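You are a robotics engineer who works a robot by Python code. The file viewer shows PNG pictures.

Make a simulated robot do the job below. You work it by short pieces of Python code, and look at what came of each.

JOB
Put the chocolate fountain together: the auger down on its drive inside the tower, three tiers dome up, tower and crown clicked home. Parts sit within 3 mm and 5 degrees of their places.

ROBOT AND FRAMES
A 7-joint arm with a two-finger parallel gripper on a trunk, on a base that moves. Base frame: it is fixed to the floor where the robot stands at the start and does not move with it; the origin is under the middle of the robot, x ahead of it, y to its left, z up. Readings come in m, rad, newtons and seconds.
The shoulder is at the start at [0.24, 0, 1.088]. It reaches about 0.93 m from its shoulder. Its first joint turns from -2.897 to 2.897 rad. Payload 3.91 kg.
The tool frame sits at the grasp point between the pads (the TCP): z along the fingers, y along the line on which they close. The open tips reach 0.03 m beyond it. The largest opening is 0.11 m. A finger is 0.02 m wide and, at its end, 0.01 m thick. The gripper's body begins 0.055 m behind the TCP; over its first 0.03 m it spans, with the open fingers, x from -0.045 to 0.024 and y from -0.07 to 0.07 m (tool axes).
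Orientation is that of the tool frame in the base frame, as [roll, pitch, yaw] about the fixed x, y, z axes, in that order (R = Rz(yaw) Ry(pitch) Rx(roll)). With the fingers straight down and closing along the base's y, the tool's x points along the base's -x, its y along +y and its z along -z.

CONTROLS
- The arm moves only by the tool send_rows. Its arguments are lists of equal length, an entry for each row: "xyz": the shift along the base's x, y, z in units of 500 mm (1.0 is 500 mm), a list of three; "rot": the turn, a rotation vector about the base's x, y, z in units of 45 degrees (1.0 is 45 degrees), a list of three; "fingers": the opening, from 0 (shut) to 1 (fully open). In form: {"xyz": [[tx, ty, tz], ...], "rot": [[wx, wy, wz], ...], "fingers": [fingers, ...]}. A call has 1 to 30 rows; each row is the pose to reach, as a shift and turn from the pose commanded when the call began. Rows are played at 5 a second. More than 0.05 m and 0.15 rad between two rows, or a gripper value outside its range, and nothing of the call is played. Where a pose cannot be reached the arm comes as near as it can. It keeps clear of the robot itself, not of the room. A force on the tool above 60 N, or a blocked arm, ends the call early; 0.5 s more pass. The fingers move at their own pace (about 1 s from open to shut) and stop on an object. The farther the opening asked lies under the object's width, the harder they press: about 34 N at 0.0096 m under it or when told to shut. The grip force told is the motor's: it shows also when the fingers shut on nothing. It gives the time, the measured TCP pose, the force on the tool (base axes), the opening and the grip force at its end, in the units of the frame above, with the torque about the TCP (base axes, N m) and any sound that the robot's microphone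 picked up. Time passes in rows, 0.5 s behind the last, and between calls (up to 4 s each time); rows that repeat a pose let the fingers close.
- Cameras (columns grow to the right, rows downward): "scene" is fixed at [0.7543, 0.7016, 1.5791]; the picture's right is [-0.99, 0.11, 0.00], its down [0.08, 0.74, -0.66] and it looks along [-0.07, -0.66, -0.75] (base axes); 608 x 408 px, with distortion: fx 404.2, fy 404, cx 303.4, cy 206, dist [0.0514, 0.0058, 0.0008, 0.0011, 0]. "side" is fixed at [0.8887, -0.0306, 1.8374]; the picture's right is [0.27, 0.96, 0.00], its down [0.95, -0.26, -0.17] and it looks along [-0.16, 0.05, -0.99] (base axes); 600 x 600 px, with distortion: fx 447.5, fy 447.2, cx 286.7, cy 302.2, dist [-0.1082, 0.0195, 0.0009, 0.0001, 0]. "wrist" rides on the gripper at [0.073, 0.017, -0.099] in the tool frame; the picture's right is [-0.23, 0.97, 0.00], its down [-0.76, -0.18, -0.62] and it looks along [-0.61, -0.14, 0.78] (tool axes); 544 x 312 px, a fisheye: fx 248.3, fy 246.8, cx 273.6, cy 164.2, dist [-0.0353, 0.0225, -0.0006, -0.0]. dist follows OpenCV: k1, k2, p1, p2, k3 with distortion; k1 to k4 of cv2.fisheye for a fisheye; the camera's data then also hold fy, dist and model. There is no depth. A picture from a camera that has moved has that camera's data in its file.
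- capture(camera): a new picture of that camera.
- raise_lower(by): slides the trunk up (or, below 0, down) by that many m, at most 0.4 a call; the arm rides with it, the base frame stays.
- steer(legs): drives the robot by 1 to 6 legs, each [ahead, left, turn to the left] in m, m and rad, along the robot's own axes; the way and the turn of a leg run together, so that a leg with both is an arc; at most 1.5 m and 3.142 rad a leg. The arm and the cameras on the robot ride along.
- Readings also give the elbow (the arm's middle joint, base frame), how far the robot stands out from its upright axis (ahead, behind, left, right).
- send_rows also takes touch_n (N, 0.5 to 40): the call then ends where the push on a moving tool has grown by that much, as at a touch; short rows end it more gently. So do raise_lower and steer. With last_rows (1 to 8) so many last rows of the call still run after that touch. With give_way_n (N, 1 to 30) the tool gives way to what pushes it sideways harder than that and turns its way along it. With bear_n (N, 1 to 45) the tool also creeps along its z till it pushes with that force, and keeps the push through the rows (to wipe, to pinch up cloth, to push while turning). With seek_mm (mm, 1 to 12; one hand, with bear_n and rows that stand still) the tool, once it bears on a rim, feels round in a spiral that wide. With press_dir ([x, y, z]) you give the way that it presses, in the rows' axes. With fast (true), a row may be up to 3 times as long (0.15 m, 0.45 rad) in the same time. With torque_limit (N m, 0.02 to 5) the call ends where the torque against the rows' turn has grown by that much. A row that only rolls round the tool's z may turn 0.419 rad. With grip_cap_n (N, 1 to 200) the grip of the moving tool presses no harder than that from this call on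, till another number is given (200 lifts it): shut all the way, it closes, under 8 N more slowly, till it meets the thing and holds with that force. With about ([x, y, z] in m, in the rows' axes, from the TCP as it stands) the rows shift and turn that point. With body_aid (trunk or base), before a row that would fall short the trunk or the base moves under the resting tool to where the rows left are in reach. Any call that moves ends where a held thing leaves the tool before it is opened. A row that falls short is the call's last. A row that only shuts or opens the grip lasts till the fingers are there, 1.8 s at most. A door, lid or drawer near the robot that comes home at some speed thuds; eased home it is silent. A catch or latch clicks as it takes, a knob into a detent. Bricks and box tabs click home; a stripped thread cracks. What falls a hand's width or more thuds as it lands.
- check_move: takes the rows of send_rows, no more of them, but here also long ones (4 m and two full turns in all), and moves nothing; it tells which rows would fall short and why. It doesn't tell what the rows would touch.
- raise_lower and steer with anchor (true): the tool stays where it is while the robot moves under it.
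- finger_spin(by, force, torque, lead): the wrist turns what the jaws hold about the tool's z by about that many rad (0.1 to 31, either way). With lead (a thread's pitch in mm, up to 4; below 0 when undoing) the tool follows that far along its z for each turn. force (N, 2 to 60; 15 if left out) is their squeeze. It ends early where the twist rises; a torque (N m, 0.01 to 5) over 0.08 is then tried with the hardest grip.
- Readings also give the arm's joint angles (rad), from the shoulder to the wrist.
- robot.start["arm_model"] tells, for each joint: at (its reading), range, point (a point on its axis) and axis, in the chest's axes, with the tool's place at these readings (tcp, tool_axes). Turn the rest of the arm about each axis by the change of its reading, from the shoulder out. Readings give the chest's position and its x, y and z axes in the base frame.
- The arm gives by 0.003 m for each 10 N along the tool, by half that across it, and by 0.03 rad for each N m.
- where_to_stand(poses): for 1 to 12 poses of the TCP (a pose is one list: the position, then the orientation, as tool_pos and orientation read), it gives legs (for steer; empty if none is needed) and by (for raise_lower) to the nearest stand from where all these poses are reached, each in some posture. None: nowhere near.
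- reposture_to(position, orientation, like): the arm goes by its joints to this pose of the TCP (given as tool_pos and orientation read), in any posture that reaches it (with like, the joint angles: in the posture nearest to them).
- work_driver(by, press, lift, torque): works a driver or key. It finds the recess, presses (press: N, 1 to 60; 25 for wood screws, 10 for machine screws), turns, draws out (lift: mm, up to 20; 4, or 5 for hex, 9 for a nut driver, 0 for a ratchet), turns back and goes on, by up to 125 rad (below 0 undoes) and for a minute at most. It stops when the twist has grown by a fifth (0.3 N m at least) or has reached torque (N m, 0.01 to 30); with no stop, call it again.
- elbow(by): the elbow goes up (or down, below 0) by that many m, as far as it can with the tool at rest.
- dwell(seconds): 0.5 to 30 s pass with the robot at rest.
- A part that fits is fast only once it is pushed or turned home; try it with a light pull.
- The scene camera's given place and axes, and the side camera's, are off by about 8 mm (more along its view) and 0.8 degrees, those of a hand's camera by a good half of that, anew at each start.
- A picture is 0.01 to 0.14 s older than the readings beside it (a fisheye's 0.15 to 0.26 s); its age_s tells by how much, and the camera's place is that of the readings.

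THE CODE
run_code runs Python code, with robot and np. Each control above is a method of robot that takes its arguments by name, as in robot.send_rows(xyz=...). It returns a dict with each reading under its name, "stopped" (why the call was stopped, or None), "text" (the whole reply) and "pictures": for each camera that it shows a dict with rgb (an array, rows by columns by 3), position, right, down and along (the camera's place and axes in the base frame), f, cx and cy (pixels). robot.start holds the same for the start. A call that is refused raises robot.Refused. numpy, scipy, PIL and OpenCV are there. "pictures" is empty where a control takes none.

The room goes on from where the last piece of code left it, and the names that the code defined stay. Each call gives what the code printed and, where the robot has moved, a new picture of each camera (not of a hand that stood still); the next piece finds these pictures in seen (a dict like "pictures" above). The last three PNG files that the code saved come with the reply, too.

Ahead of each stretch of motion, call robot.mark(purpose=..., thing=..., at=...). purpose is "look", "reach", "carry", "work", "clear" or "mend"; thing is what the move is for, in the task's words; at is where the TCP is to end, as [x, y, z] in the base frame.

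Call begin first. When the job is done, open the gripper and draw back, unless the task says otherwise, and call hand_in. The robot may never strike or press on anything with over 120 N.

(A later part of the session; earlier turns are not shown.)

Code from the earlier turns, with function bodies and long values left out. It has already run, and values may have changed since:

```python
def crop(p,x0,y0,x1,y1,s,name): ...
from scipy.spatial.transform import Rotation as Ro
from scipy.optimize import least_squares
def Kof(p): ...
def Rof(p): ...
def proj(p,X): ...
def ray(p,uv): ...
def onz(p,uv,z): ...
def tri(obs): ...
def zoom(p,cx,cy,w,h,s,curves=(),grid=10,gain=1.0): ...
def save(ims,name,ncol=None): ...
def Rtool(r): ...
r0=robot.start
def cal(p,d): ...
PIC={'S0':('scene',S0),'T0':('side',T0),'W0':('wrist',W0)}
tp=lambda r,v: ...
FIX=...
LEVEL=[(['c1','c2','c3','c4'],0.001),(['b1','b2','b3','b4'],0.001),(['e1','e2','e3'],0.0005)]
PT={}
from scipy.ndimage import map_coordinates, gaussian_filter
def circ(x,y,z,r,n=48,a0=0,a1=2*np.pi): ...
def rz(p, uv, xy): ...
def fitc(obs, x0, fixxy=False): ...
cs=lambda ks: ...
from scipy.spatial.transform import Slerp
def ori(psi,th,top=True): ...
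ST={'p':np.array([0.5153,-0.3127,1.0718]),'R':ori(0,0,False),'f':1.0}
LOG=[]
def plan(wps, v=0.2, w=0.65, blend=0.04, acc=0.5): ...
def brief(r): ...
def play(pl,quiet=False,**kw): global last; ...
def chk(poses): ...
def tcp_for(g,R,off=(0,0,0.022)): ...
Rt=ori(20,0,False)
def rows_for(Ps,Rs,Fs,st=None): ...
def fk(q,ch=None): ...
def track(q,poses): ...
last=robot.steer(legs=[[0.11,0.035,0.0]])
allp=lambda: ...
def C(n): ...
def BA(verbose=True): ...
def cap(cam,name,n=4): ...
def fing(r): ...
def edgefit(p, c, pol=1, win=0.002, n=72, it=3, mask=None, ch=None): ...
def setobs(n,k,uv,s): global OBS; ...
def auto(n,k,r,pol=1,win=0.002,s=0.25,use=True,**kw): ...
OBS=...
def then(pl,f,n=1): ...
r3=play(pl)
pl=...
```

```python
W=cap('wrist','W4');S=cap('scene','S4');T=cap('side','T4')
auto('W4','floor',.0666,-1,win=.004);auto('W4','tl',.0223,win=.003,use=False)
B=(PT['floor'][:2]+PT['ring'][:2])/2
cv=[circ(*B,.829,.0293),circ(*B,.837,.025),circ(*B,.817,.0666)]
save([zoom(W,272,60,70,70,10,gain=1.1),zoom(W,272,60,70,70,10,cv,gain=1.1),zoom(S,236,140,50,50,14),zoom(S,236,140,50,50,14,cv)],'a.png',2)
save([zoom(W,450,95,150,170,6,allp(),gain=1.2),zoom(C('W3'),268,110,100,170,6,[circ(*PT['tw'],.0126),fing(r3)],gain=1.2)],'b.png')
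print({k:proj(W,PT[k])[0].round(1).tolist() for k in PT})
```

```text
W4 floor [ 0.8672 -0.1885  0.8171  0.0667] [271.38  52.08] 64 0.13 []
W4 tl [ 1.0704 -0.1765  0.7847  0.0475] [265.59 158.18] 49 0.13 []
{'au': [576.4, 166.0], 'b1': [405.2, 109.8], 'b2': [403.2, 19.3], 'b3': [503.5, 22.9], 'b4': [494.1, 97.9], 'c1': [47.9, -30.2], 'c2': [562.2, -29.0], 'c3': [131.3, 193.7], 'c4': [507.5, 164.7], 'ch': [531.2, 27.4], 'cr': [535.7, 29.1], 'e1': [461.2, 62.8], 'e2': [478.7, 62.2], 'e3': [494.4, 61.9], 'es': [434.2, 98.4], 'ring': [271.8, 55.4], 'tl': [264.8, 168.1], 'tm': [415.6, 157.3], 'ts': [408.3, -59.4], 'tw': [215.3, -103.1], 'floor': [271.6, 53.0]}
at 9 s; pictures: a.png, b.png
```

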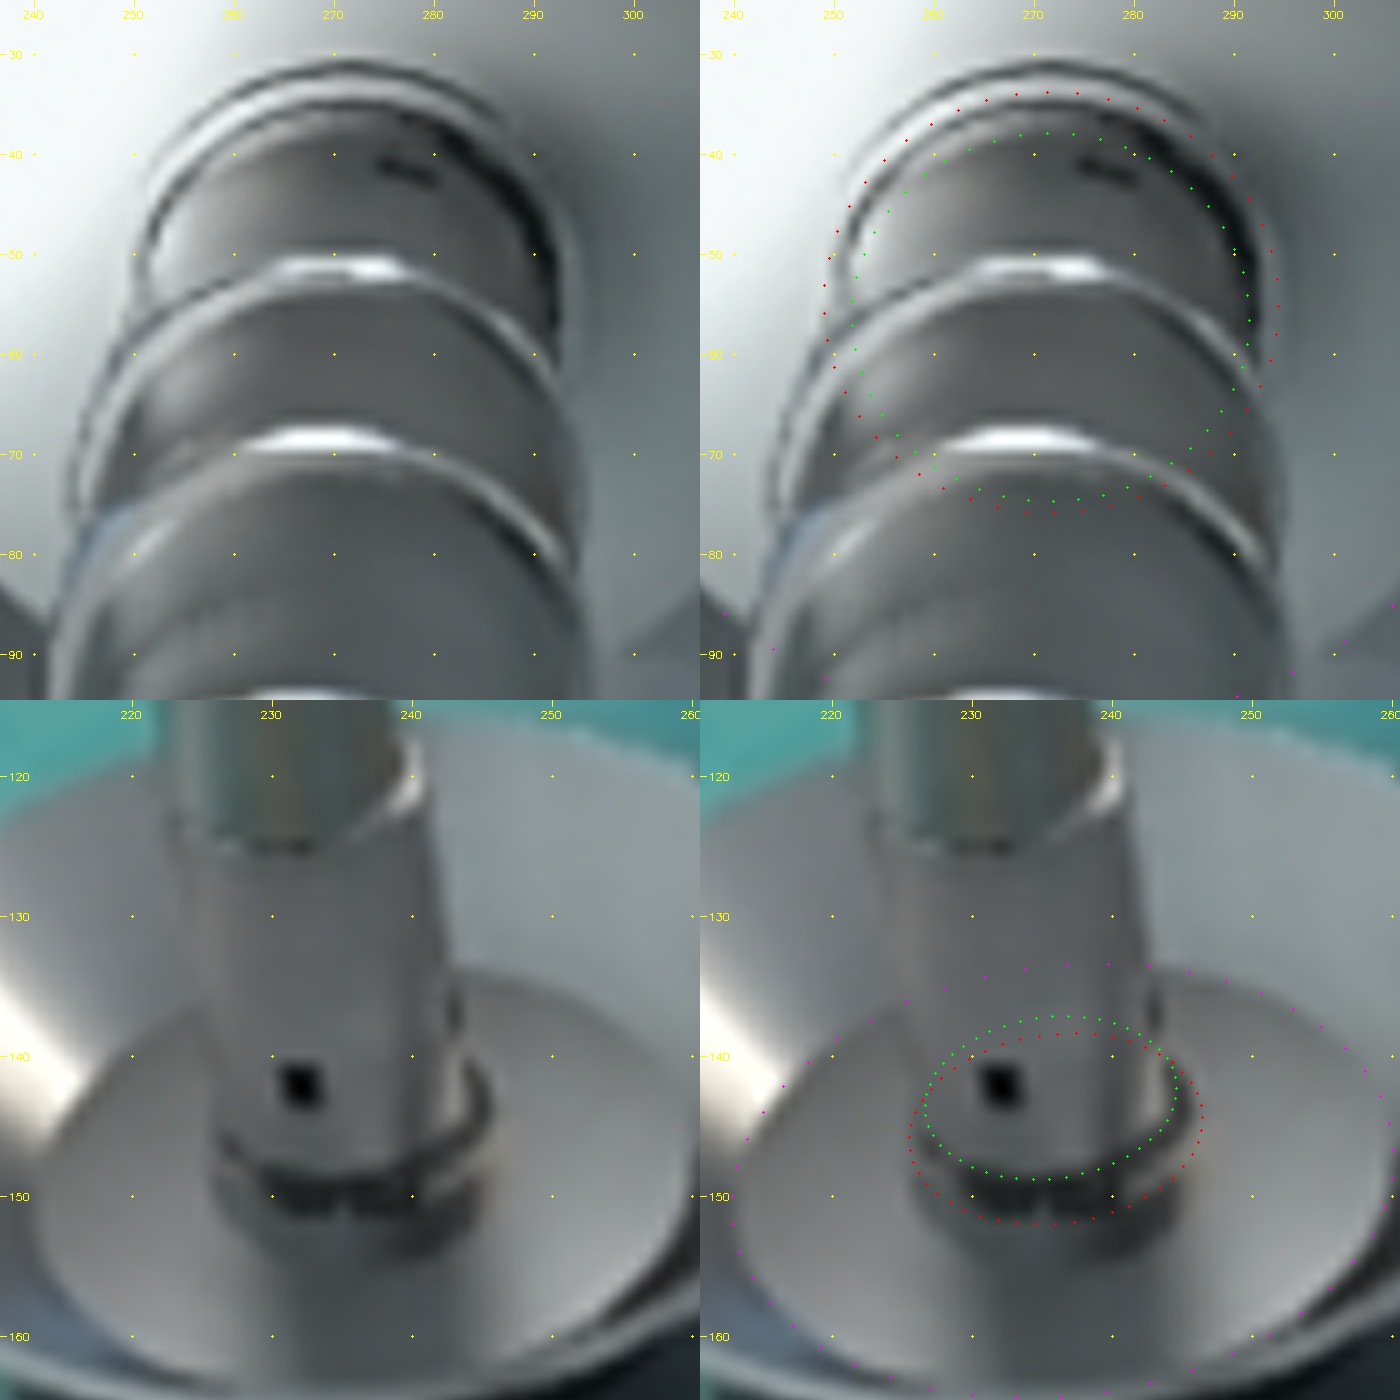

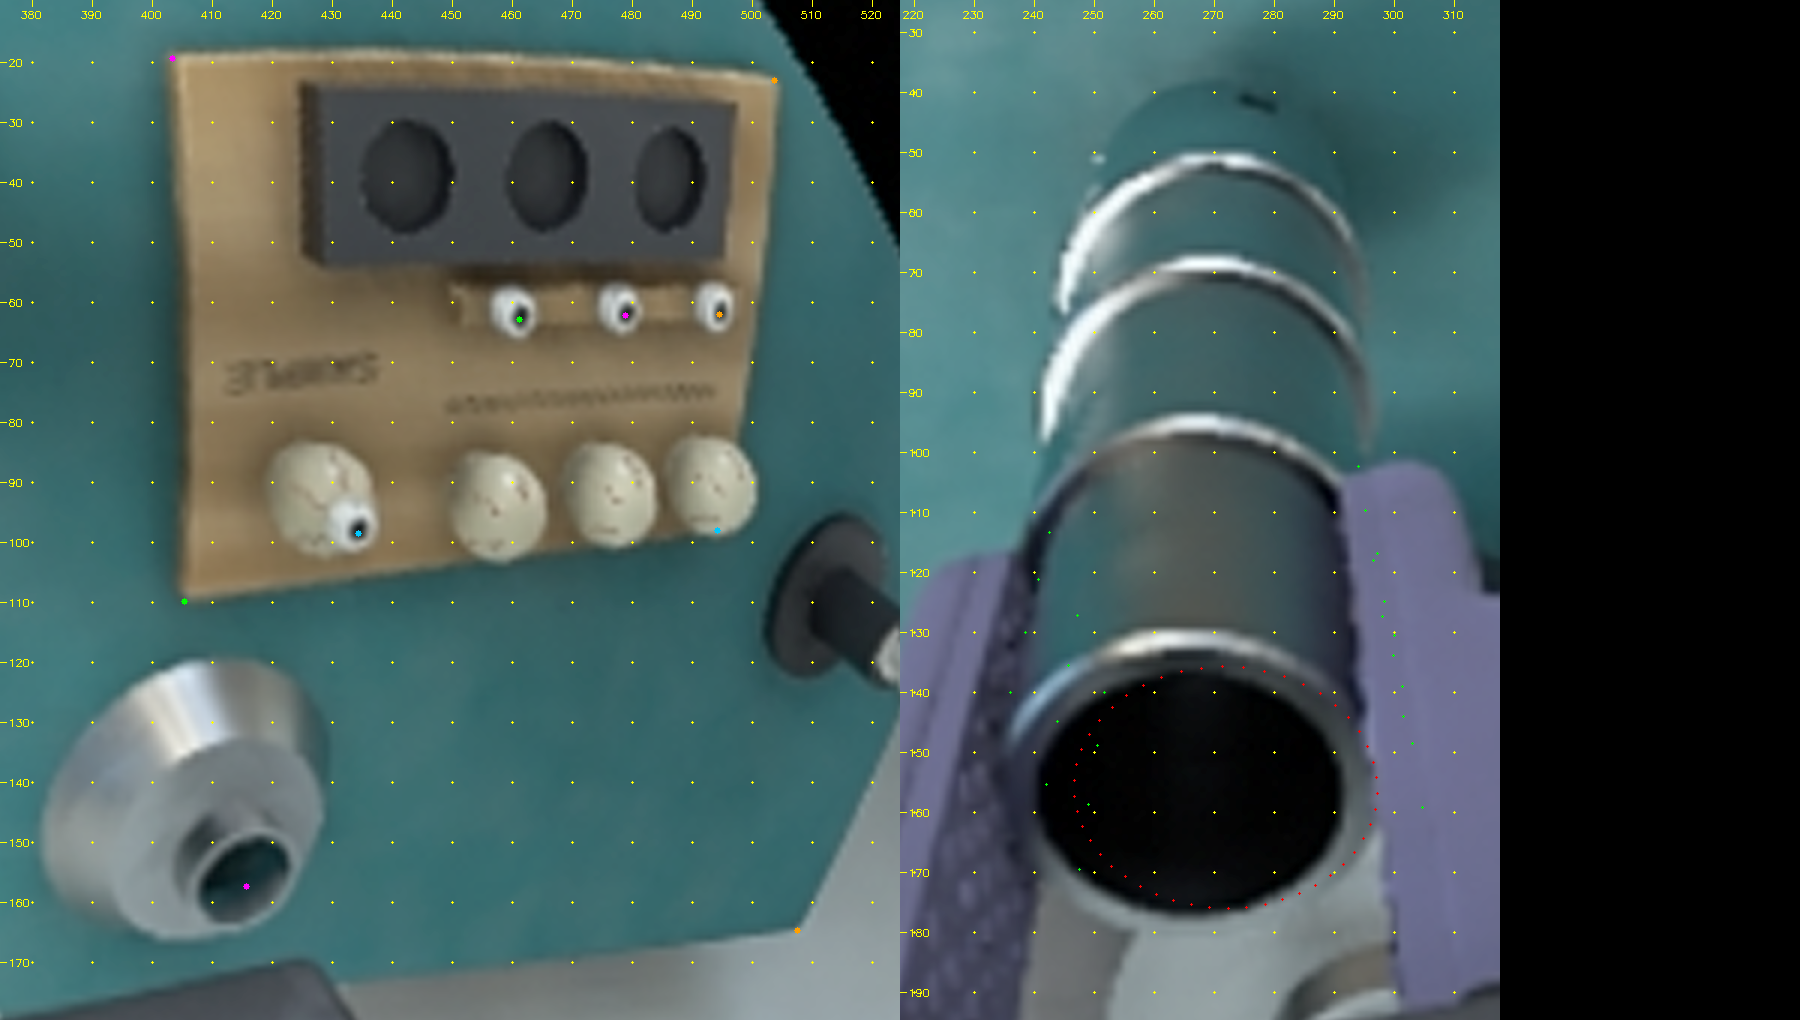

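```python
c,uv,m,e=edgefit(C('W3'),[.7075,-.2497,.949,.0126],1,.0012);print(c,uv,m,e)
c4,uv4,m,e=edgefit(C('W4'),[.7075+.162,-.2497+.06,.949+.102,.0126],1,.0012);print(c4,uv4,m,e)
PT['twg']=c[:3].copy();setobs('W3','twg',uv,.3)
R3=Rtool(r3)
ALIGN=[('twg',R3[:,1],R3[:,1]@np.array(r3['tool_pos']),.0003)]
LEVEL.append((['tw','twg'],.0003))
FIX=[a for a in FIX if a[0]!='W0']+[('W0',tp(r0,[0,-0.055,0.03]),(186.7,142.3),4.),('W0',tp(r0,[0,0.055,0.03]),(356,106.5),4.)]
auto('W4','tm',.019,win=.003)
OBS+=[('W4','e1',(461.3,62.3),.35),('W4','e2',(478.9,61.8),.35),('W4','e3',(494.6,61.6),.35),('W4','es',(434.3,97.8),.35),('W4','b1',(404.5,109.8),.7),('W4','b2',(403,18.6),.7),('W4','b3',(504,22.5),.7),('W4','c4',(507.8,164.5),1.)]
BA()
W=C('W4');S=C('S4');B=(PT['floor'][:2]+PT['ring'][:2])/2
zt=PT['tw'][2]+.102;ztab=np.mean([PT[k][2] for k in('c1','c2','c3','c4')])+.001
up=lambda v: (lambda uv: uv[1]<v)
print('top',edgefit(W,[*B,zt,.0126],1,.0015))
print('s3',edgefit(W,[*B,zt-.040,.0187],-1,.0015,n=180,mask=up(106)))
print('s2',edgefit(W,[*B,zt-.086,.022],-1,.0015,n=180,mask=up(92)))
print('s1',edgefit(W,[*B,zt-.136,.0252],-1,.0015,n=180,mask=up(70)))
print('foot',edgefit(W,[*B,ztab+.102,.025],-1,.0015,n=180,mask=up(54)))
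print('ring in',edgefit(W,[*B,PT['ring'][2],.027],1,.0015,n=180,mask=up(54)))
print('foot S',edgefit(S,[*B,ztab+.102,.025],-1,.003,n=180,mask=lambda uv:uv[1]>144))
```

```text
[ 0.7080558  -0.2498557   0.949       0.01287766] [265.85818923 158.12339674] 70 5.893185487555654e-05
[ 0.86847208 -0.18851519  1.051       0.01267431] [265.64535625 158.25739015] 72 5.034090257406848e-05
W4 tm [1.0272 0.1284 0.7845 0.0184] [415.28 156.38] 72 0.17 []
S0 {'c1': (-1.0, 0.3)}
T0 {}
 fix T0 [-0.9  0.1]
 fix T0 [-0.2 -0.2]
W0 {'b2': (0.3, 0.8)}
 fix W0 [ 1.  -0.3]
 fix W0 [-2.3  1.5]
W1 {'c1': (-0.5, 0.3)}
W2 {}
W3 {}
W4 {}
 align twg -0.0001
scene [-0.0052  0.0072  0.0028  0.008   0.0121  0.0034] [0.003  0.0035 0.0034 0.0029 0.0028 0.0027]
side [-0.0031 -0.0016 -0.0006  0.0071 -0.0031  0.0033] [0.0035 0.003  0.0027 0.0031 0.0034 0.0024]
wrist [ 0.0048  0.0037 -0.0038  0.0012  0.0082  0.    ] [0.0007 0.0016 0.0017 0.0026 0.0025 0.0022]
{'W0': [-0.3, 0.4, 0.4, 0.9, 1.1, -0.8], 'W1': [-0.3, -1.0, -0.2, -1.0, 0.4, 0.3], 'W2': [-0.0, 0.3, -0.1, -0.1, -0.6, 0.4], 'W3': [0.8, 0.0, -0.2, -0.0, -0.7, -0.3], 'W4': [0.0, 0.1, 0.1, 0.3, 0.1, 0.3]}
au [0.8612 0.4315 0.9759] [0.0018 0.0024 0.0027]
b1 [0.9446 0.0841 0.7465] [0.0018 0.0018 0.0028]
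b2 [0.7761 0.0228 0.7462] [0.0014 0.0015 0.0027]
b3 [0.6865 0.2668 0.7469] [0.0016 0.0021 0.0028]
b4 [0.8542 0.3282 0.7464] [0.002  0.0024 0.0029]
c1 [ 0.6837 -0.6546  0.7362] [0.002  0.0033 0.0034]
c2 [0.4484 0.4602 0.7362] [0.0025 0.0026 0.0034]
c3 [ 1.2702 -0.5307  0.7361] [0.0033 0.0032 0.0035]
c4 [1.033  0.5838 0.7362] [0.0027 0.0039 0.0034]
ch [0.6529 0.3635 0.7519] [0.0017 0.0021 0.003 ]
cr [0.6531 0.3645 0.7651] [0.0018 0.0021 0.0031]
e1 [0.8117 0.1642 0.764 ] [0.0014 0.0016 0.0026]
e2 [0.7945 0.2113 0.7639] [0.0015 0.0018 0.0027]
e3 [0.7773 0.2583 0.7639] [0.0015 0.0019 0.0027]
es [0.8932 0.111  0.7864] [0.0015 0.0016 0.0027]
floor [ 0.8665 -0.1872  0.8193] [0.0013 0.001  0.0024]
ring [ 0.8672 -0.1867  0.8309] [0.0014 0.0011 0.0025]
tl [ 1.0913 -0.1751  0.7862] [0.0019 0.0016 0.003 ]
tm [1.0268 0.1299 0.7851] [0.0017 0.0018 0.0027]
ts [ 0.6482 -0.0163  0.7861] [0.0012 0.0011 0.0024]
tw [ 0.7057 -0.2458  0.9504] [0.0011 0.0007 0.0021]
twg [ 0.7063 -0.2476  0.9504] [0.0013 0.0005 0.0021]
top (array([ 0.86704427, -0.1871469 ,  1.05239055,  0.01259084]), array([265.63183786, 158.25146141]), 70, 5.0764505329731724e-05)
s3 (array([ 0.86898355, -0.18701645,  1.01239055,  0.01948077]), array([267.50286341, 122.30990111]), 53, 5.064510283164812e-05)
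s2 (array([ 0.86804221, -0.18689959,  0.96639055,  0.02191374]), array([269.28765274,  93.55531541]), 73, 0.00014417776683694166)
s1 (array([ 0.86737185, -0.18663875,  0.91639055,  0.02447449]), array([270.66895812,  74.02586124]), 68, 0.00012518655073962546)
foot (array([ 0.86533354, -0.1881826 ,  0.83914816,  0.02391295]), array([270.56645954,  54.50714924]), 84, 0.00017319930548245093)
ring in (array([ 0.86740841, -0.18744857,  0.83089403,  0.0277186 ]), array([271.05343518,  54.67689548]), 87, 0.00013812675841437972)
foot S (array([ 0.86703164, -0.18678506,  0.83914816,  0.02396221]), array([235.51175105, 142.73984692]), 69, 0.00013892049011262302)
at 9 s; pictures: none, as the robot has not moved
```

```python
def line(to,n,R=None,f=None):
    to=np.array(to,float);R=ST['R'] if R is None else R;sl=Slerp([0,1],Ro.from_matrix([ST['R'],R]))
    s=np.arange(1,n+1)/n
    return [ST['p']+(to-ST['p'])*a for a in s],[sl(a).as_matrix() for a in s],[ST['f'] if f is None else f]*n
r5=play(line([0.8680,-0.1870,1.022],7),touch_n=6)
```

```text
stopped: stopped in row 7: the force on the tool changed by as much as was asked; the commanded pose now lies on the row's line, as far along as the tool got
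time: 11.7
tool_pos: [0.8679, -0.1879, 1.0239]
orientation: [3.14, 0.003, -2.79]
contact_force: [-2.9, 0.5, -2.5]
torque: [-0.03, -0.02, -0.03]
finger_gap: 0.0316
grasp_force: 33.7
joint angles: [-0.356, 1.784, 1.436, 1.478, 1.372, 1.724, 1.635]
elbow: [0.6915, 0.1221, 1.1658]
joints allow a turn about the tool's z of: [1.222, -4.712]
trunk travel left (down, up): [-0.603, 0.079]
robot x, y, heading: [0.1098, 0.0357, 0.001]
stands out: [0.805, 0.34, 0.34, 0.34]
chest position: [0.2503, 0.0344, 1.088]
chest axes: [[1.0, -0.0017, 0.0001], [0.0017, 1.0, 0.0], [-0.0001, 0.0, 1.0]]
heard: snap
stopped in row 7: the force on the tool changed by as much as was asked; the commanded pose now lies on the row's line, as far along as the tool got
cmd [ 0.8679 -0.1879  1.0239] err mm [0. 0. 0.] rot err [ 0.0025 -0.0023  0.0025]
at 12 s; pictures: scene, wrist, side
```

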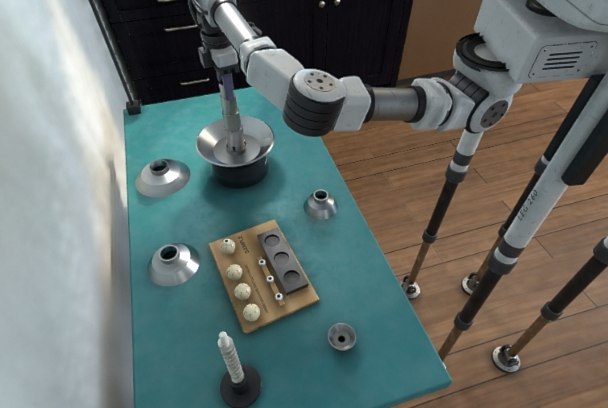

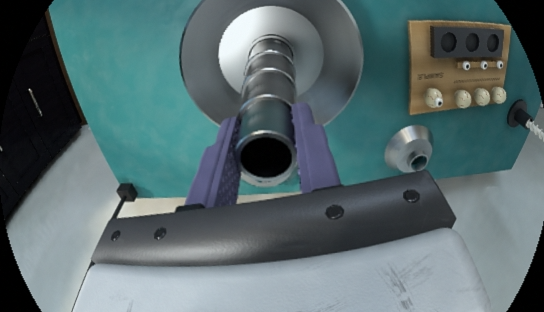

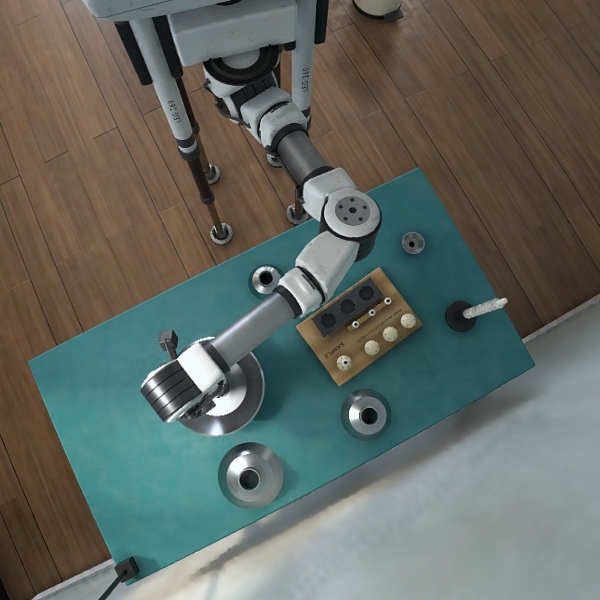

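```python
def play(pl,quiet=False,**kw):
    global last
    Ps,Rs,Fs=pl;assert len(Ps)<=30,len(Ps)
    r=robot.send_rows(**rows_for(Ps,Rs,Fs),**kw)
    if r['stopped']:
        import re
        m=re.search(r'row (\d+)',r['stopped']);i=min(int(m.group(1)),len(Ps))-1 if m else len(Ps)-1
        a=Ps[i-1] if i>0 else ST['p'];d=Ps[i]-a;p=np.array(r['tool_pos'])
        ST.update(p=a+d*((p-a)@d)/(d@d) if d@d>1e-10 and "row's line" in r['stopped'] else p,R=Rs[i],f=Fs[i])
    elif 'bear_n' in kw or 'give_way_n' in kw: ST.update(p=np.array(r['tool_pos']),R=Rs[-1],f=Fs[-1])
    else: ST.update(p=Ps[-1].copy(),R=Rs[-1],f=Fs[-1])
    last=r;LOG.append(r)
    if not quiet: brief(r)
    return r
ST['p']=np.array([0.8680,-0.18705,1.0239])
robot.mark(purpose="work",thing="tower (light pull to check the click)",at=[0.868,-0.187,1.0257])
r6=play(then(line(ST['p']+[0,0,0.0018],2),0.0,3))
```

```text
stopped: None
time: 12.7
tool_pos: [0.8675, -0.188, 1.0238]
orientation: [3.14, 0.004, -2.79]
contact_force: [-2.3, 1.2, -7.8]
mean force: [-2.24, 0.96, -6.93]
torque: [-0.02, -0.08, 0.01]
finger_gap: 0.0316
grasp_force: 33.7
joint angles: [-0.358, 1.784, 1.435, 1.484, 1.372, 1.723, 1.632]
elbow: [0.6937, 0.1292, 1.1676]
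joints allow a turn about the tool's z of: [1.222, -4.712]
trunk travel left (down, up): [-0.603, 0.079]
robot x, y, heading: [0.1098, 0.0357, 0.001]
stands out: [0.804, 0.34, 0.34, 0.34]
chest position: [0.2508, 0.0343, 1.088]
chest axes: [[1.0, -0.0017, -0.0005], [0.0017, 1.0, 0.0001], [0.0005, -0.0001, 1.0]]
cmd [ 0.868  -0.187   1.0257] err mm [-0.5 -1.  -1.9] rot err [ 0.0029 -0.0032  0.0025]
at 13 s; pictures: scene, wrist, side
```

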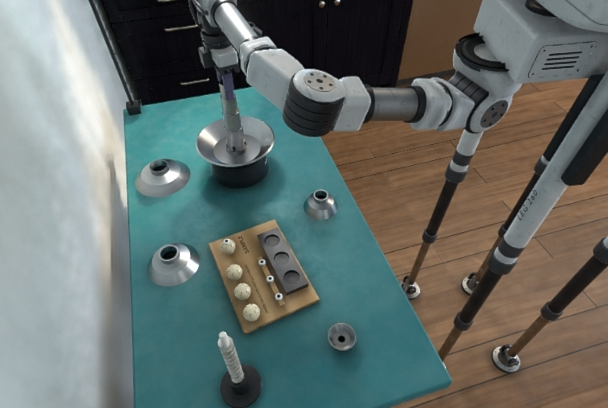

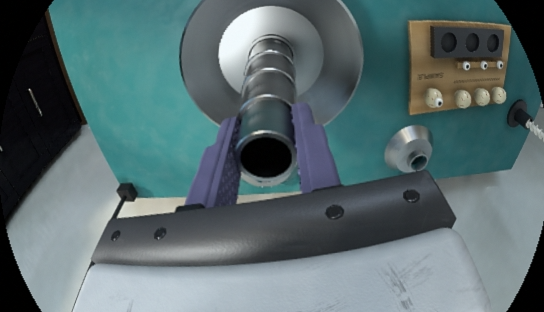

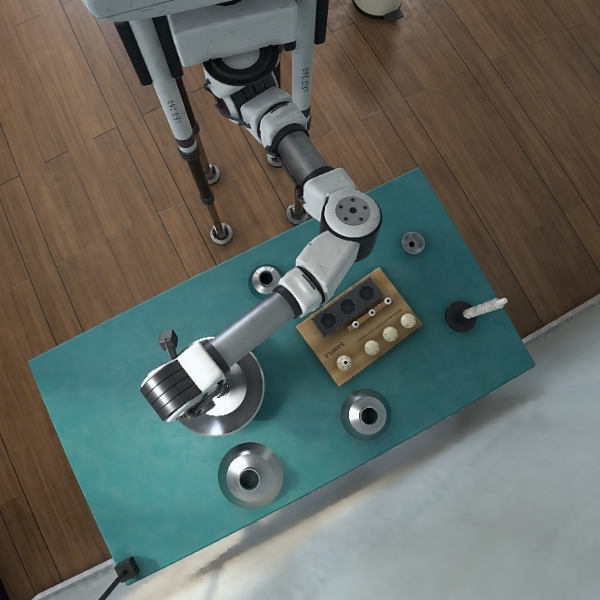

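```python
Ra=ori(-10,20);au=PT['au'].copy();kt=(0.0025,0,0.015)
B=np.array([0.867,-0.1873])
seq=[([.868,-.187,1.085],Rt),([.86,.1,1.09],ori(95,0,False)),(tcp_for(au+[0,0,.035],Ra,kt),Ra),(tcp_for(au,Ra,kt),Ra),(tcp_for(au+[0,0,.12],Ra,kt),Ra),(tcp_for([*B,1.30],Ra,kt),Ra),(tcp_for([*B,1.05],Ra,kt),Ra)]
chk(seq);_=track(last['joint angles'],seq)
```

```text
every row is in reach
[ 0.868 -0.187  1.085] [-0.33  1.86  1.38  1.39  1.31  1.81  1.67] elbow [0.69 0.11 1.2 ] wrist [ 0.87 -0.19  1.29] d 0.598 
[0.86 0.1  1.09] [-0.98  1.9   1.35  1.59  1.23  1.77  0.8 ] elbow [0.57 0.3  1.21] wrist [0.86 0.1  1.29] d 0.554 
[0.854 0.433 1.024] [-1.42  1.71  1.41  1.32  1.39  1.43  0.25] elbow [0.44 0.38 1.14] wrist [0.78 0.45 1.22] d 0.612 
[0.854 0.433 0.989] [-1.44  1.67  1.44  1.35  1.42  1.38  0.25] elbow [0.43 0.38 1.13] wrist [0.78 0.45 1.18] d 0.605 
[0.854 0.433 1.109] [-1.38  1.83  1.33  1.19  1.31  1.55  0.29] elbow [0.45 0.37 1.19] wrist [0.78 0.45 1.3 ] d 0.635 
[ 0.86  -0.186  1.313] [-0.35  2.38  1.46  1.15  1.08  1.7  -0.76] elbow [0.59 0.09 1.35] wrist [ 0.79 -0.17  1.51] d 0.642 LIM
[ 0.86  -0.186  1.063] [-0.5   2.17  1.62  1.75  1.3   1.25 -1.08] elbow [0.63 0.15 1.29] wrist [ 0.79 -0.17  1.26] d 0.515 LIM
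at 13 s; pictures: scene, wrist, side
```

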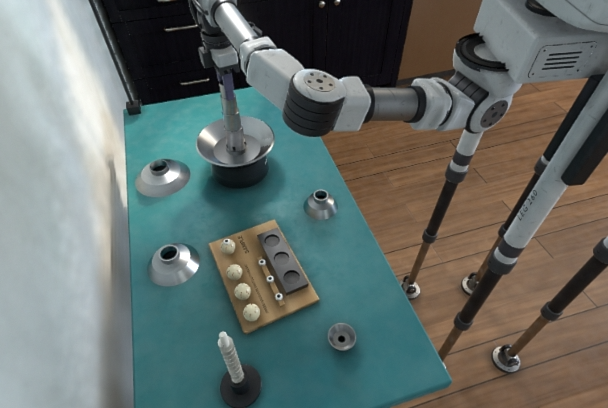

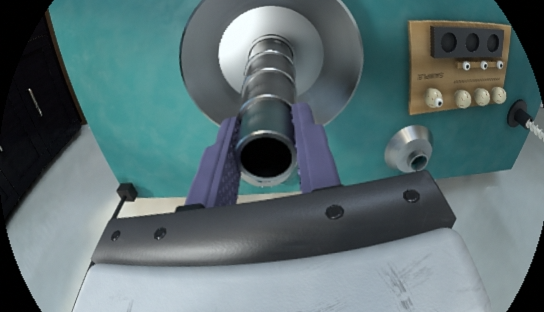

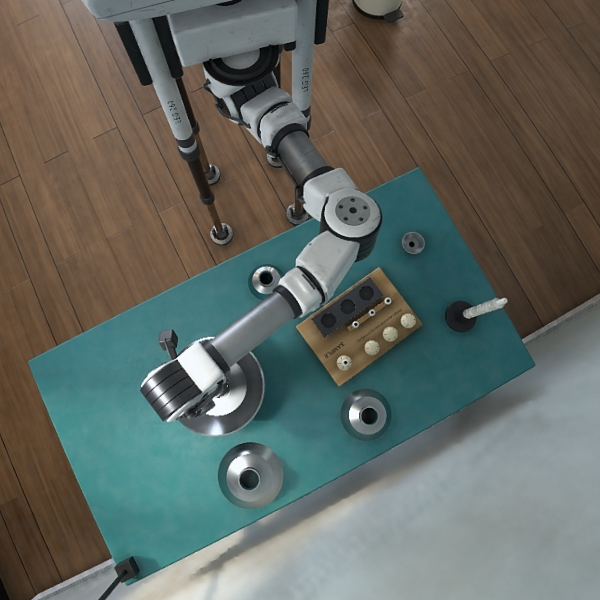

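```python
def opened(f,pl,n=1):
    return [ST['p'].copy()]*n+pl[0],[ST['R']]*n+pl[1],[f]*n+pl[2]
robot.mark(purpose="clear",thing="tower",at=[0.8677,-0.1872,1.078])
ST['f']=0.48
r=play(opened(0.48,plan([([0.8677,-0.1872,1.078],None,None)],v=0.13,acc=0.3)))
PIC['W5']=('wrist',r['pictures']['wrist']);PIC['S5']=('scene',r['pictures']['scene']);r7=r
if not r['stopped']:
    robot.mark(purpose="reach",thing="auger",at=tcp_for(au,Ra,kt).tolist())
    pre=tcp_for(au+[0,0,.033],Ra,kt)
    pl=plan([([.866,-.15,1.088],ori(26,0,False),None),(pre+[0,-0.01,.035],Ra,0.36),(pre,None,0.34)],v=0.2,w=0.72,blend=0.03)
    r8=play(pl)
```

```text
stopped: None
time: 15.5
tool_pos: [0.8657, -0.1876, 1.0801]
orientation: [3.14, 0.004, -2.79]
contact_force: [0.0, -1.4, 0.4]
torque: [0.02, 0.02, 0.01]
finger_gap: 0.0525
grasp_force: 0.1
joint angles: [-0.333, 1.855, 1.382, 1.408, 1.318, 1.798, 1.656]
elbow: [0.6879, 0.1131, 1.1961]
joints allow a turn about the tool's z of: [1.222, -4.712]
trunk travel left (down, up): [-0.603, 0.079]
robot x, y, heading: [0.1098, 0.0357, 0.001]
stands out: [0.804, 0.34, 0.34, 0.34]
chest position: [0.2504, 0.0344, 1.0881]
chest axes: [[1.0, -0.0017, 0.0], [0.0017, 1.0, 0.0], [0.0, 0.0, 1.0]]
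cmd [ 0.8677 -0.1872  1.078 ] err mm [-2.  -0.4  2.1] rot err [ 0.0029 -0.0032  0.0025]
Traceback (most recent call last):
  File "code23", line 7, in <module>
    PIC['W5']=('wrist',r['pictures']['wrist']);PIC['S5']=('scene',r['pictures']['scene']);r7=r
                       ~~~~~~~~~~~~~^^^^^^^^^
KeyError: 'wrist'
at 16 s; pictures: scene, wrist, side
```

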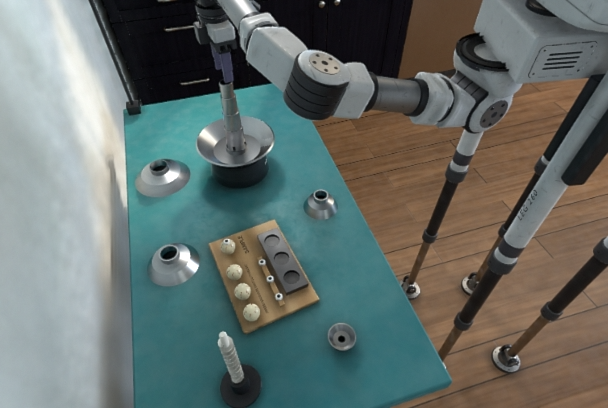

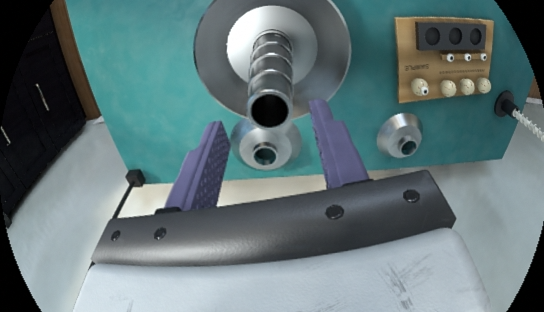

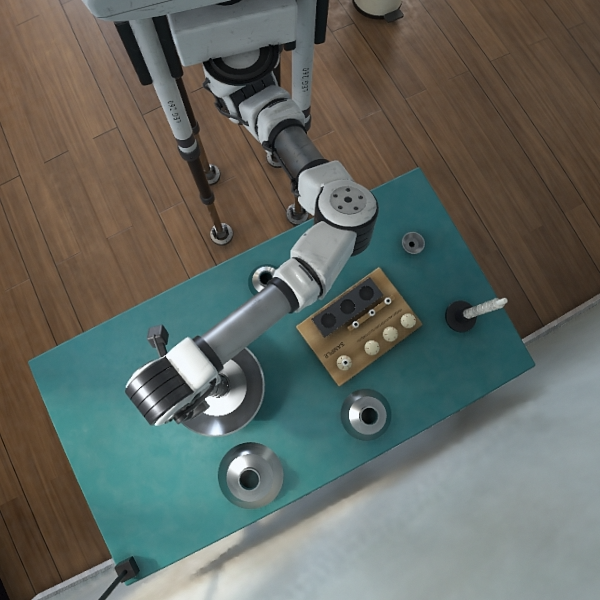

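```python
r7=last;W=cap('wrist','W5');S=cap('scene','S5')
PT['top']=np.r_[B,PT['tw'][2]+.080]
auto('W5','top',.0126,win=.002);auto('W5','floor',.0666,-1,win=.004);auto('W5','tl',.0223,win=.003);auto('W5','tm',.019,win=.003)
robot.mark(purpose="reach",thing="auger",at=tcp_for(au,Ra,kt).tolist())
pre=tcp_for(au+[0,0,.033],Ra,kt)
pl=plan([([.866,-.15,1.088],ori(26,0,False),None),(pre+[0,-0.01,.035],Ra,0.36),(pre,None,0.34)],v=0.2,w=0.72,blend=0.03)
r8=play(pl)
```

```text
W5 top [ 0.8679 -0.1871  1.0304  0.0128] [269.14 110.95] 70 0.09 []
W5 floor [ 0.8678 -0.1879  0.8193  0.0664] [271.56  48.31] 62 0.09 []
W5 tl [ 1.0919 -0.1763  0.7862  0.0216] [264.55 156.4 ] 72 0.15 []
W5 tm [1.0282 0.1299 0.7851 0.0185] [408.43 147.58] 68 0.18 []
stopped: None
time: 20.3
tool_pos: [0.8542, 0.4335, 1.0228]
orientation: [3.14, -0.347, -0.173]
contact_force: [0.1, -0.2, 0.1]
torque: [-0.03, 0.0, 0.01]
finger_gap: 0.0375
grasp_force: 0.1
joint angles: [-1.426, 1.696, 1.389, 1.323, 1.403, 1.442, 0.251]
elbow: [0.4353, 0.3827, 1.1407]
joints allow a turn about the tool's z of: [2.618, -3.316]
trunk travel left (down, up): [-0.603, 0.079]
robot x, y, heading: [0.1098, 0.0357, 0.001]
stands out: [0.795, 0.34, 0.465, 0.34]
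chest position: [0.2504, 0.0344, 1.0881]
chest axes: [[1.0, -0.0017, 0.0], [0.0017, 1.0, 0.0], [0.0, 0.0, 1.0]]
cmd [0.8539 0.4328 1.0221] err mm [0.3 0.7 0.7] rot err [-0.0011  0.0023  0.001 ]
at 20 s; pictures: scene, wrist, side
```

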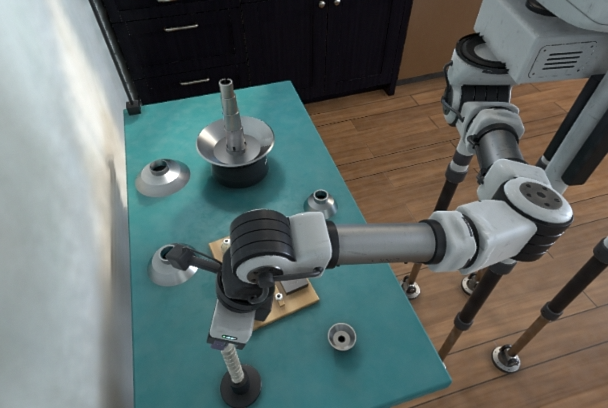

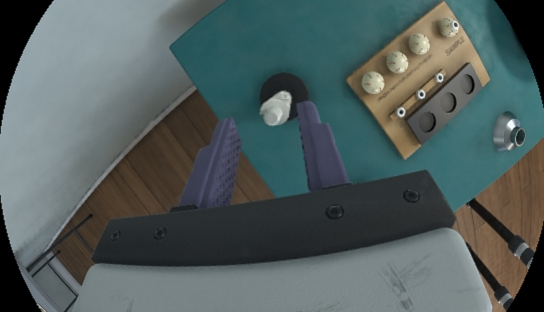

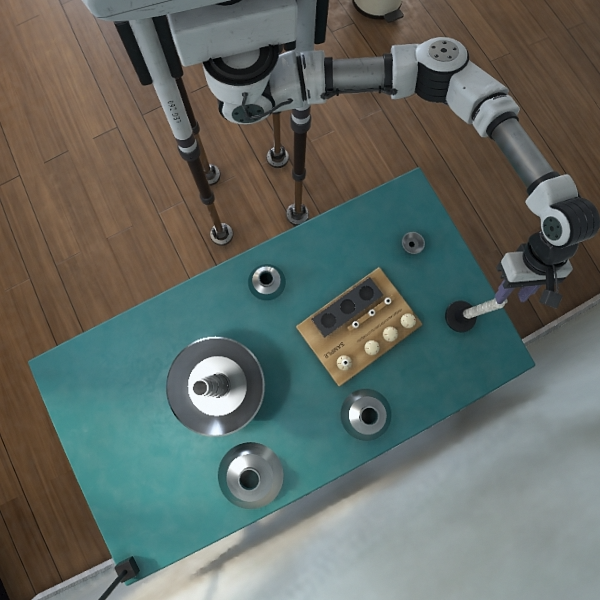

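```python
W=cap('wrist','W6');S=cap('scene','S6');T=cap('side','T6')
print({k:proj(W,PT[k])[0].round(1).tolist() for k in PT})
auto('T6','top',.0125,win=.0025);auto('S6','top',.0125,win=.003,s=.4);auto('T6','floor',.0666,-1,win=.003);auto('W6','ts',.016,win=.004)
save([zoom(W,280,103,80,70,10,[circ(*au,.006),fing(r8)],gain=1.0),zoom(T,510,295,90,70,10,[circ(*au,.006),fing(r8)],gain=1.3)],'a.png')
save([zoom(W,440,82,200,164,5,allp(),gain=1.2),zoom(W,172,47,40,40,8,allp(),gain=1.2)],'b.png')
```

```text
{'au': [272.3, 120.4], 'b1': [444.1, 0.3], 'b2': [490.3, 79.4], 'b3': [405.1, 160.4], 'b4': [346.4, 80.4], 'c1': [603.9, 68.3], 'c2': [338.5, 278.0], 'c3': [533.7, -109.6], 'c4': [169.4, 47.6], 'ch': [362.3, 195.6], 'cr': [363.5, 198.9], 'e1': [440.5, 78.1], 'e2': [422.0, 94.8], 'e3': [401.7, 112.7], 'es': [455.9, 25.1], 'ring': [562.0, 19.9], 'tl': [506.8, -74.3], 'tm': [415.6, -45.2], 'ts': [521.0, 137.5], 'tw': [627.3, 97.9], 'floor': [557.9, 20.7], 'twg': [627.6, 97.4], 'top': [653.9, 12.6]}
T6 top [ 0.8663 -0.1862  1.0304  0.0125] [199.43 387.45] 72 0.12 []
S6 top [ 0.8665 -0.1849  1.0304  0.0107] [224.99  81.77] 72 0.36 []
T6 floor [ 0.8667 -0.1872  0.8193  0.0665] [216.74 385.37] 72 0.14 []
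W6 ts [ 0.6511 -0.0127  0.7861  0.0155] [520.02 136.71] 72 0.22 []
at 20 s; pictures: a.png, b.png
```

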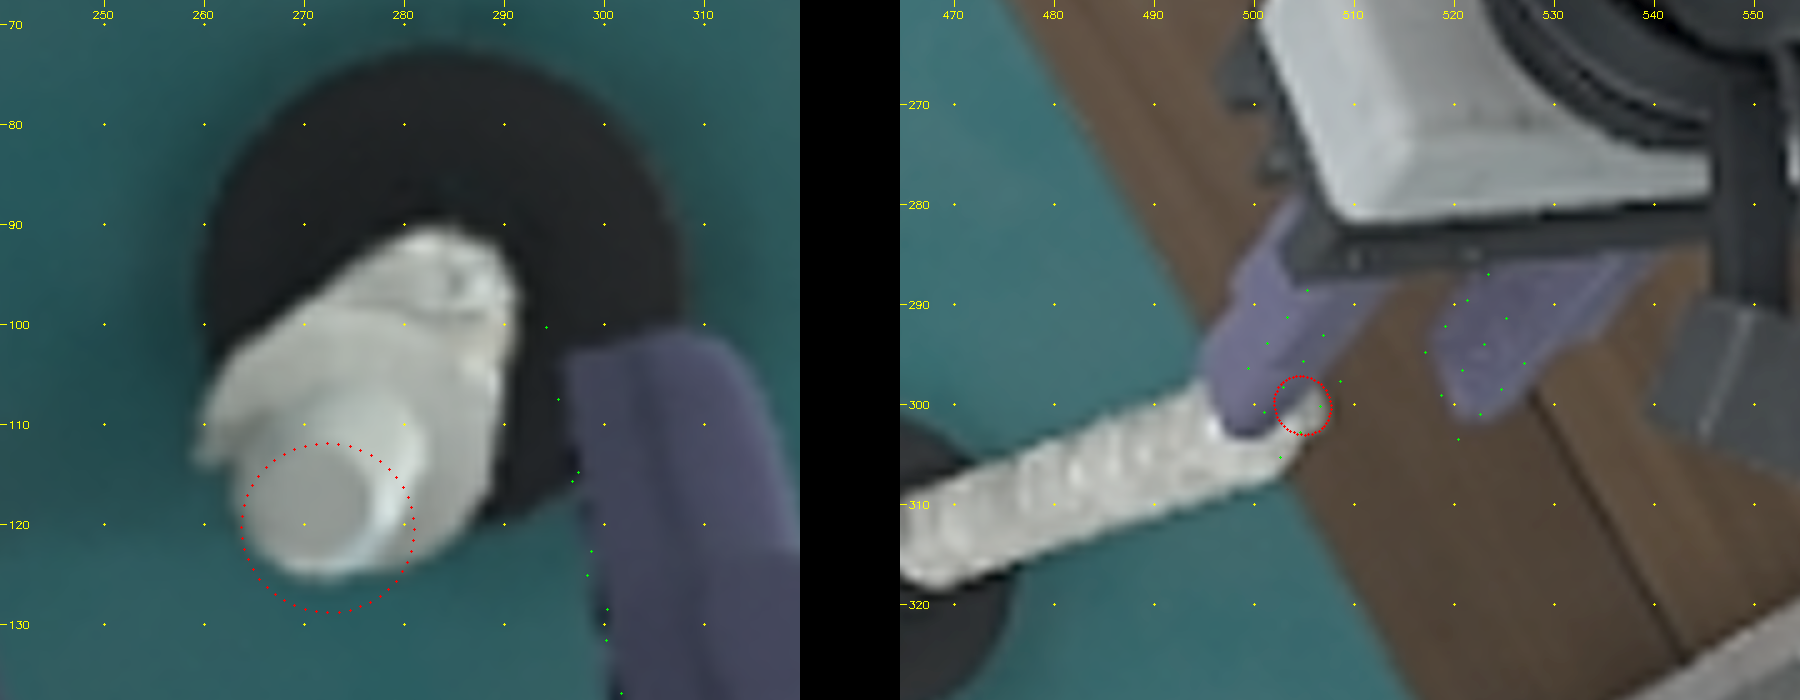

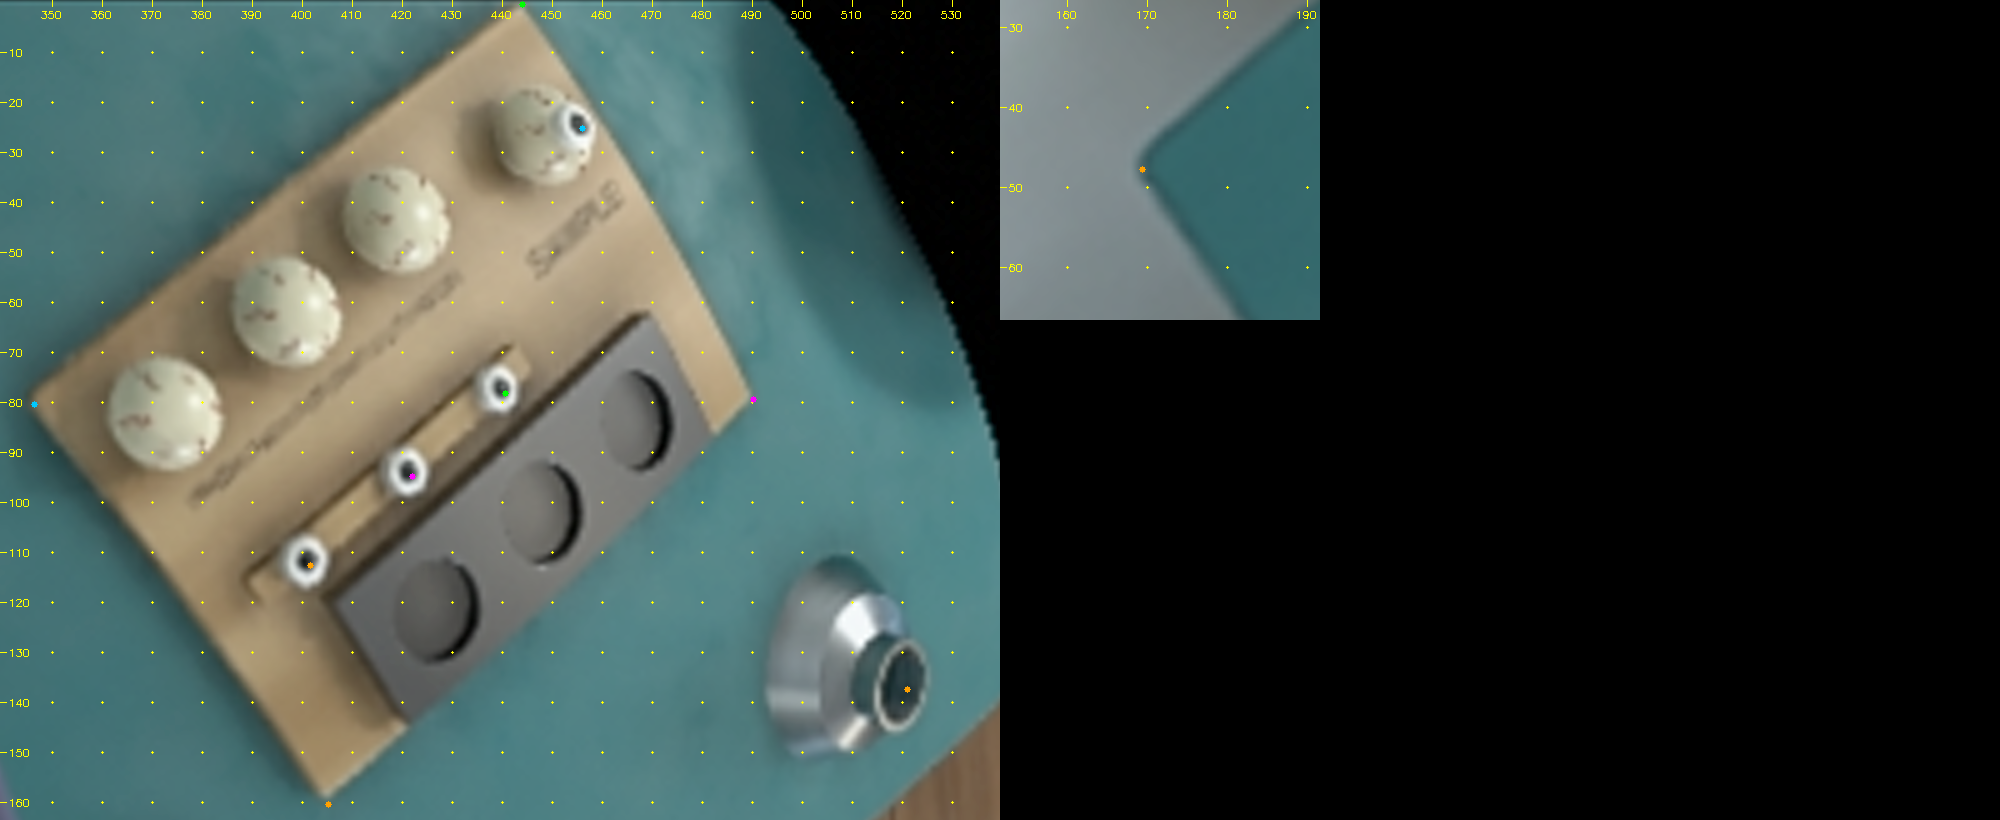

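```python
OBS+=[('W6','au',(270.3,118.0),.4),('W6','e1',(440.0,77.3),.35),('W6','e2',(421.2,93.8),.35),('W6','e3',(401.0,111.6),.35),('W6','es',(455.1,24.3),.35),('W6','b2',(490.3,79),.7),('W6','b3',(404.7,159.4),.7),('W6','b4',(345.8,79),.7),('W6','c4',(168.5,47),.8)]
setobs('S6','top',(225.0,81.6),.6)
PT['stand']=np.r_[PT['au'][:2],0.742]
for n in ('S0','T0','W6'): auto(n,'stand',.04,1,win=.004,s=.4,ch=[-1,1,0.3])
BA()
W=C('W6');au=PT['au'].copy()
print('knob base',onz(W,[(274.8,113.4)],au[2]-.025),onz(W,[(274.8,113.4)],au[2]-.03))
cv=[circ(*au,.0045),circ(*au[:2],au[2]-.025,.0055),circ(*au[:2],au[2]-.025,.0105),circ(*au[:2],.79,.0105),circ(*PT['stand'],.04)]
save([zoom(W,280,103,80,70,10,cv),zoom(C('S0'),235,365,70,84,9,cv)],'a.png')
```

```text
S0 stand [0.8619 0.4315 0.742  0.0406] [240.58 385.31] 59 0.19 []
T0 stand [0.8619 0.4304 0.742  0.0406] [460.32 315.98] 66 0.25 []
W6 stand [0.8643 0.4326 0.742  0.0399] [283.85  96.49] 50 0.1 []
S0 {'c1': (-1.1, 0.2)}
T0 {'ts': (0.2, 0.5)}
 fix T0 [-0.9  0. ]
 fix T0 [-0.2 -0.2]
W0 {'b2': (0.3, 0.8)}
 fix W0 [ 1.  -0.4]
 fix W0 [-2.7  1.3]
W1 {}
W2 {}
W3 {}
W4 {}
W5 {}
W6 {}
S6 {}
T6 {}
 align twg -0.0002
scene [-0.0072  0.0062  0.0011  0.0092  0.0108  0.0022] [0.0021 0.0028 0.002  0.0024 0.0021 0.002 ]
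side [-0.0041  0.0001 -0.002   0.0059 -0.0048  0.0019] [0.0025 0.0022 0.0019 0.0022 0.0024 0.0019]
wrist [ 0.0049  0.0038 -0.004   0.0021  0.008  -0.0013] [0.0006 0.0012 0.0016 0.0017 0.0017 0.0018]
{'W0': [-0.3, 0.3, 0.3, 0.7, 1.2, -0.7], 'W1': [-0.3, -1.0, -0.2, -1.1, 0.5, 0.2], 'W2': [-0.1, 0.4, -0.0, -0.0, -0.4, 0.4], 'W3': [0.8, 0.1, -0.1, 0.1, -0.5, -0.3], 'W4': [-0.1, 0.3, 0.2, 0.7, 0.3, 0.3], 'W5': [0.3, -0.4, -0.1, -0.4, -0.2, -0.0], 'W6': [-0.0, 0.1, -0.2, 0.1, -0.6, 0.1]}
au [0.8629 0.4319 0.9768] [0.0009 0.0008 0.0023]
b1 [0.9456 0.0844 0.7472] [0.0012 0.0011 0.0024]
b2 [0.7766 0.0231 0.747 ] [0.0008 0.0008 0.0023]
b3 [0.6875 0.2673 0.7475] [0.0009 0.001  0.0023]
b4 [0.8558 0.3284 0.7471] [0.0011 0.0011 0.0025]
c1 [ 0.6836 -0.6537  0.7368] [0.0017 0.0029 0.0031]
c2 [0.4495 0.4617 0.7368] [0.0018 0.0015 0.0031]
c3 [ 1.27   -0.5307  0.7366] [0.0025 0.0028 0.0031]
c4 [1.0346 0.5844 0.7368] [0.0019 0.0019 0.0031]
ch [0.6541 0.3646 0.7527] [0.0009 0.0009 0.0026]
cr [0.6543 0.3655 0.7659] [0.001  0.0009 0.0028]
e1 [0.8126 0.1647 0.7646] [0.0006 0.0006 0.0022]
e2 [0.7956 0.2119 0.7644] [0.0006 0.0006 0.0022]
e3 [0.7784 0.2588 0.7645] [0.0007 0.0006 0.0022]
es [0.8941 0.1114 0.7869] [0.0007 0.0006 0.0022]
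floor [ 0.8672 -0.1871  0.8195] [0.0007 0.0006 0.0021]
ring [ 0.8678 -0.1866  0.8312] [0.0009 0.0007 0.0021]
stand [0.8635 0.432  0.7417] [0.001  0.0009 0.0029]
tl [ 1.0921 -0.1756  0.7858] [0.0011 0.001  0.0024]
tm [1.0279 0.1302 0.7859] [0.0009 0.0008 0.0022]
top [ 0.8672 -0.1866  1.0309] [0.0008 0.0007 0.0022]
ts [ 0.6489 -0.0155  0.7859] [0.0005 0.0005 0.0021]
tw [ 0.706  -0.2457  0.9505] [0.0008 0.0006 0.0019]
twg [ 0.7066 -0.2475  0.9506] [0.001  0.0004 0.0019]
knob base [[0.8624585  0.43087349 0.95175741]] [[0.86199544 0.43148763 0.94675741]]
at 20 s; pictures: a.png
```

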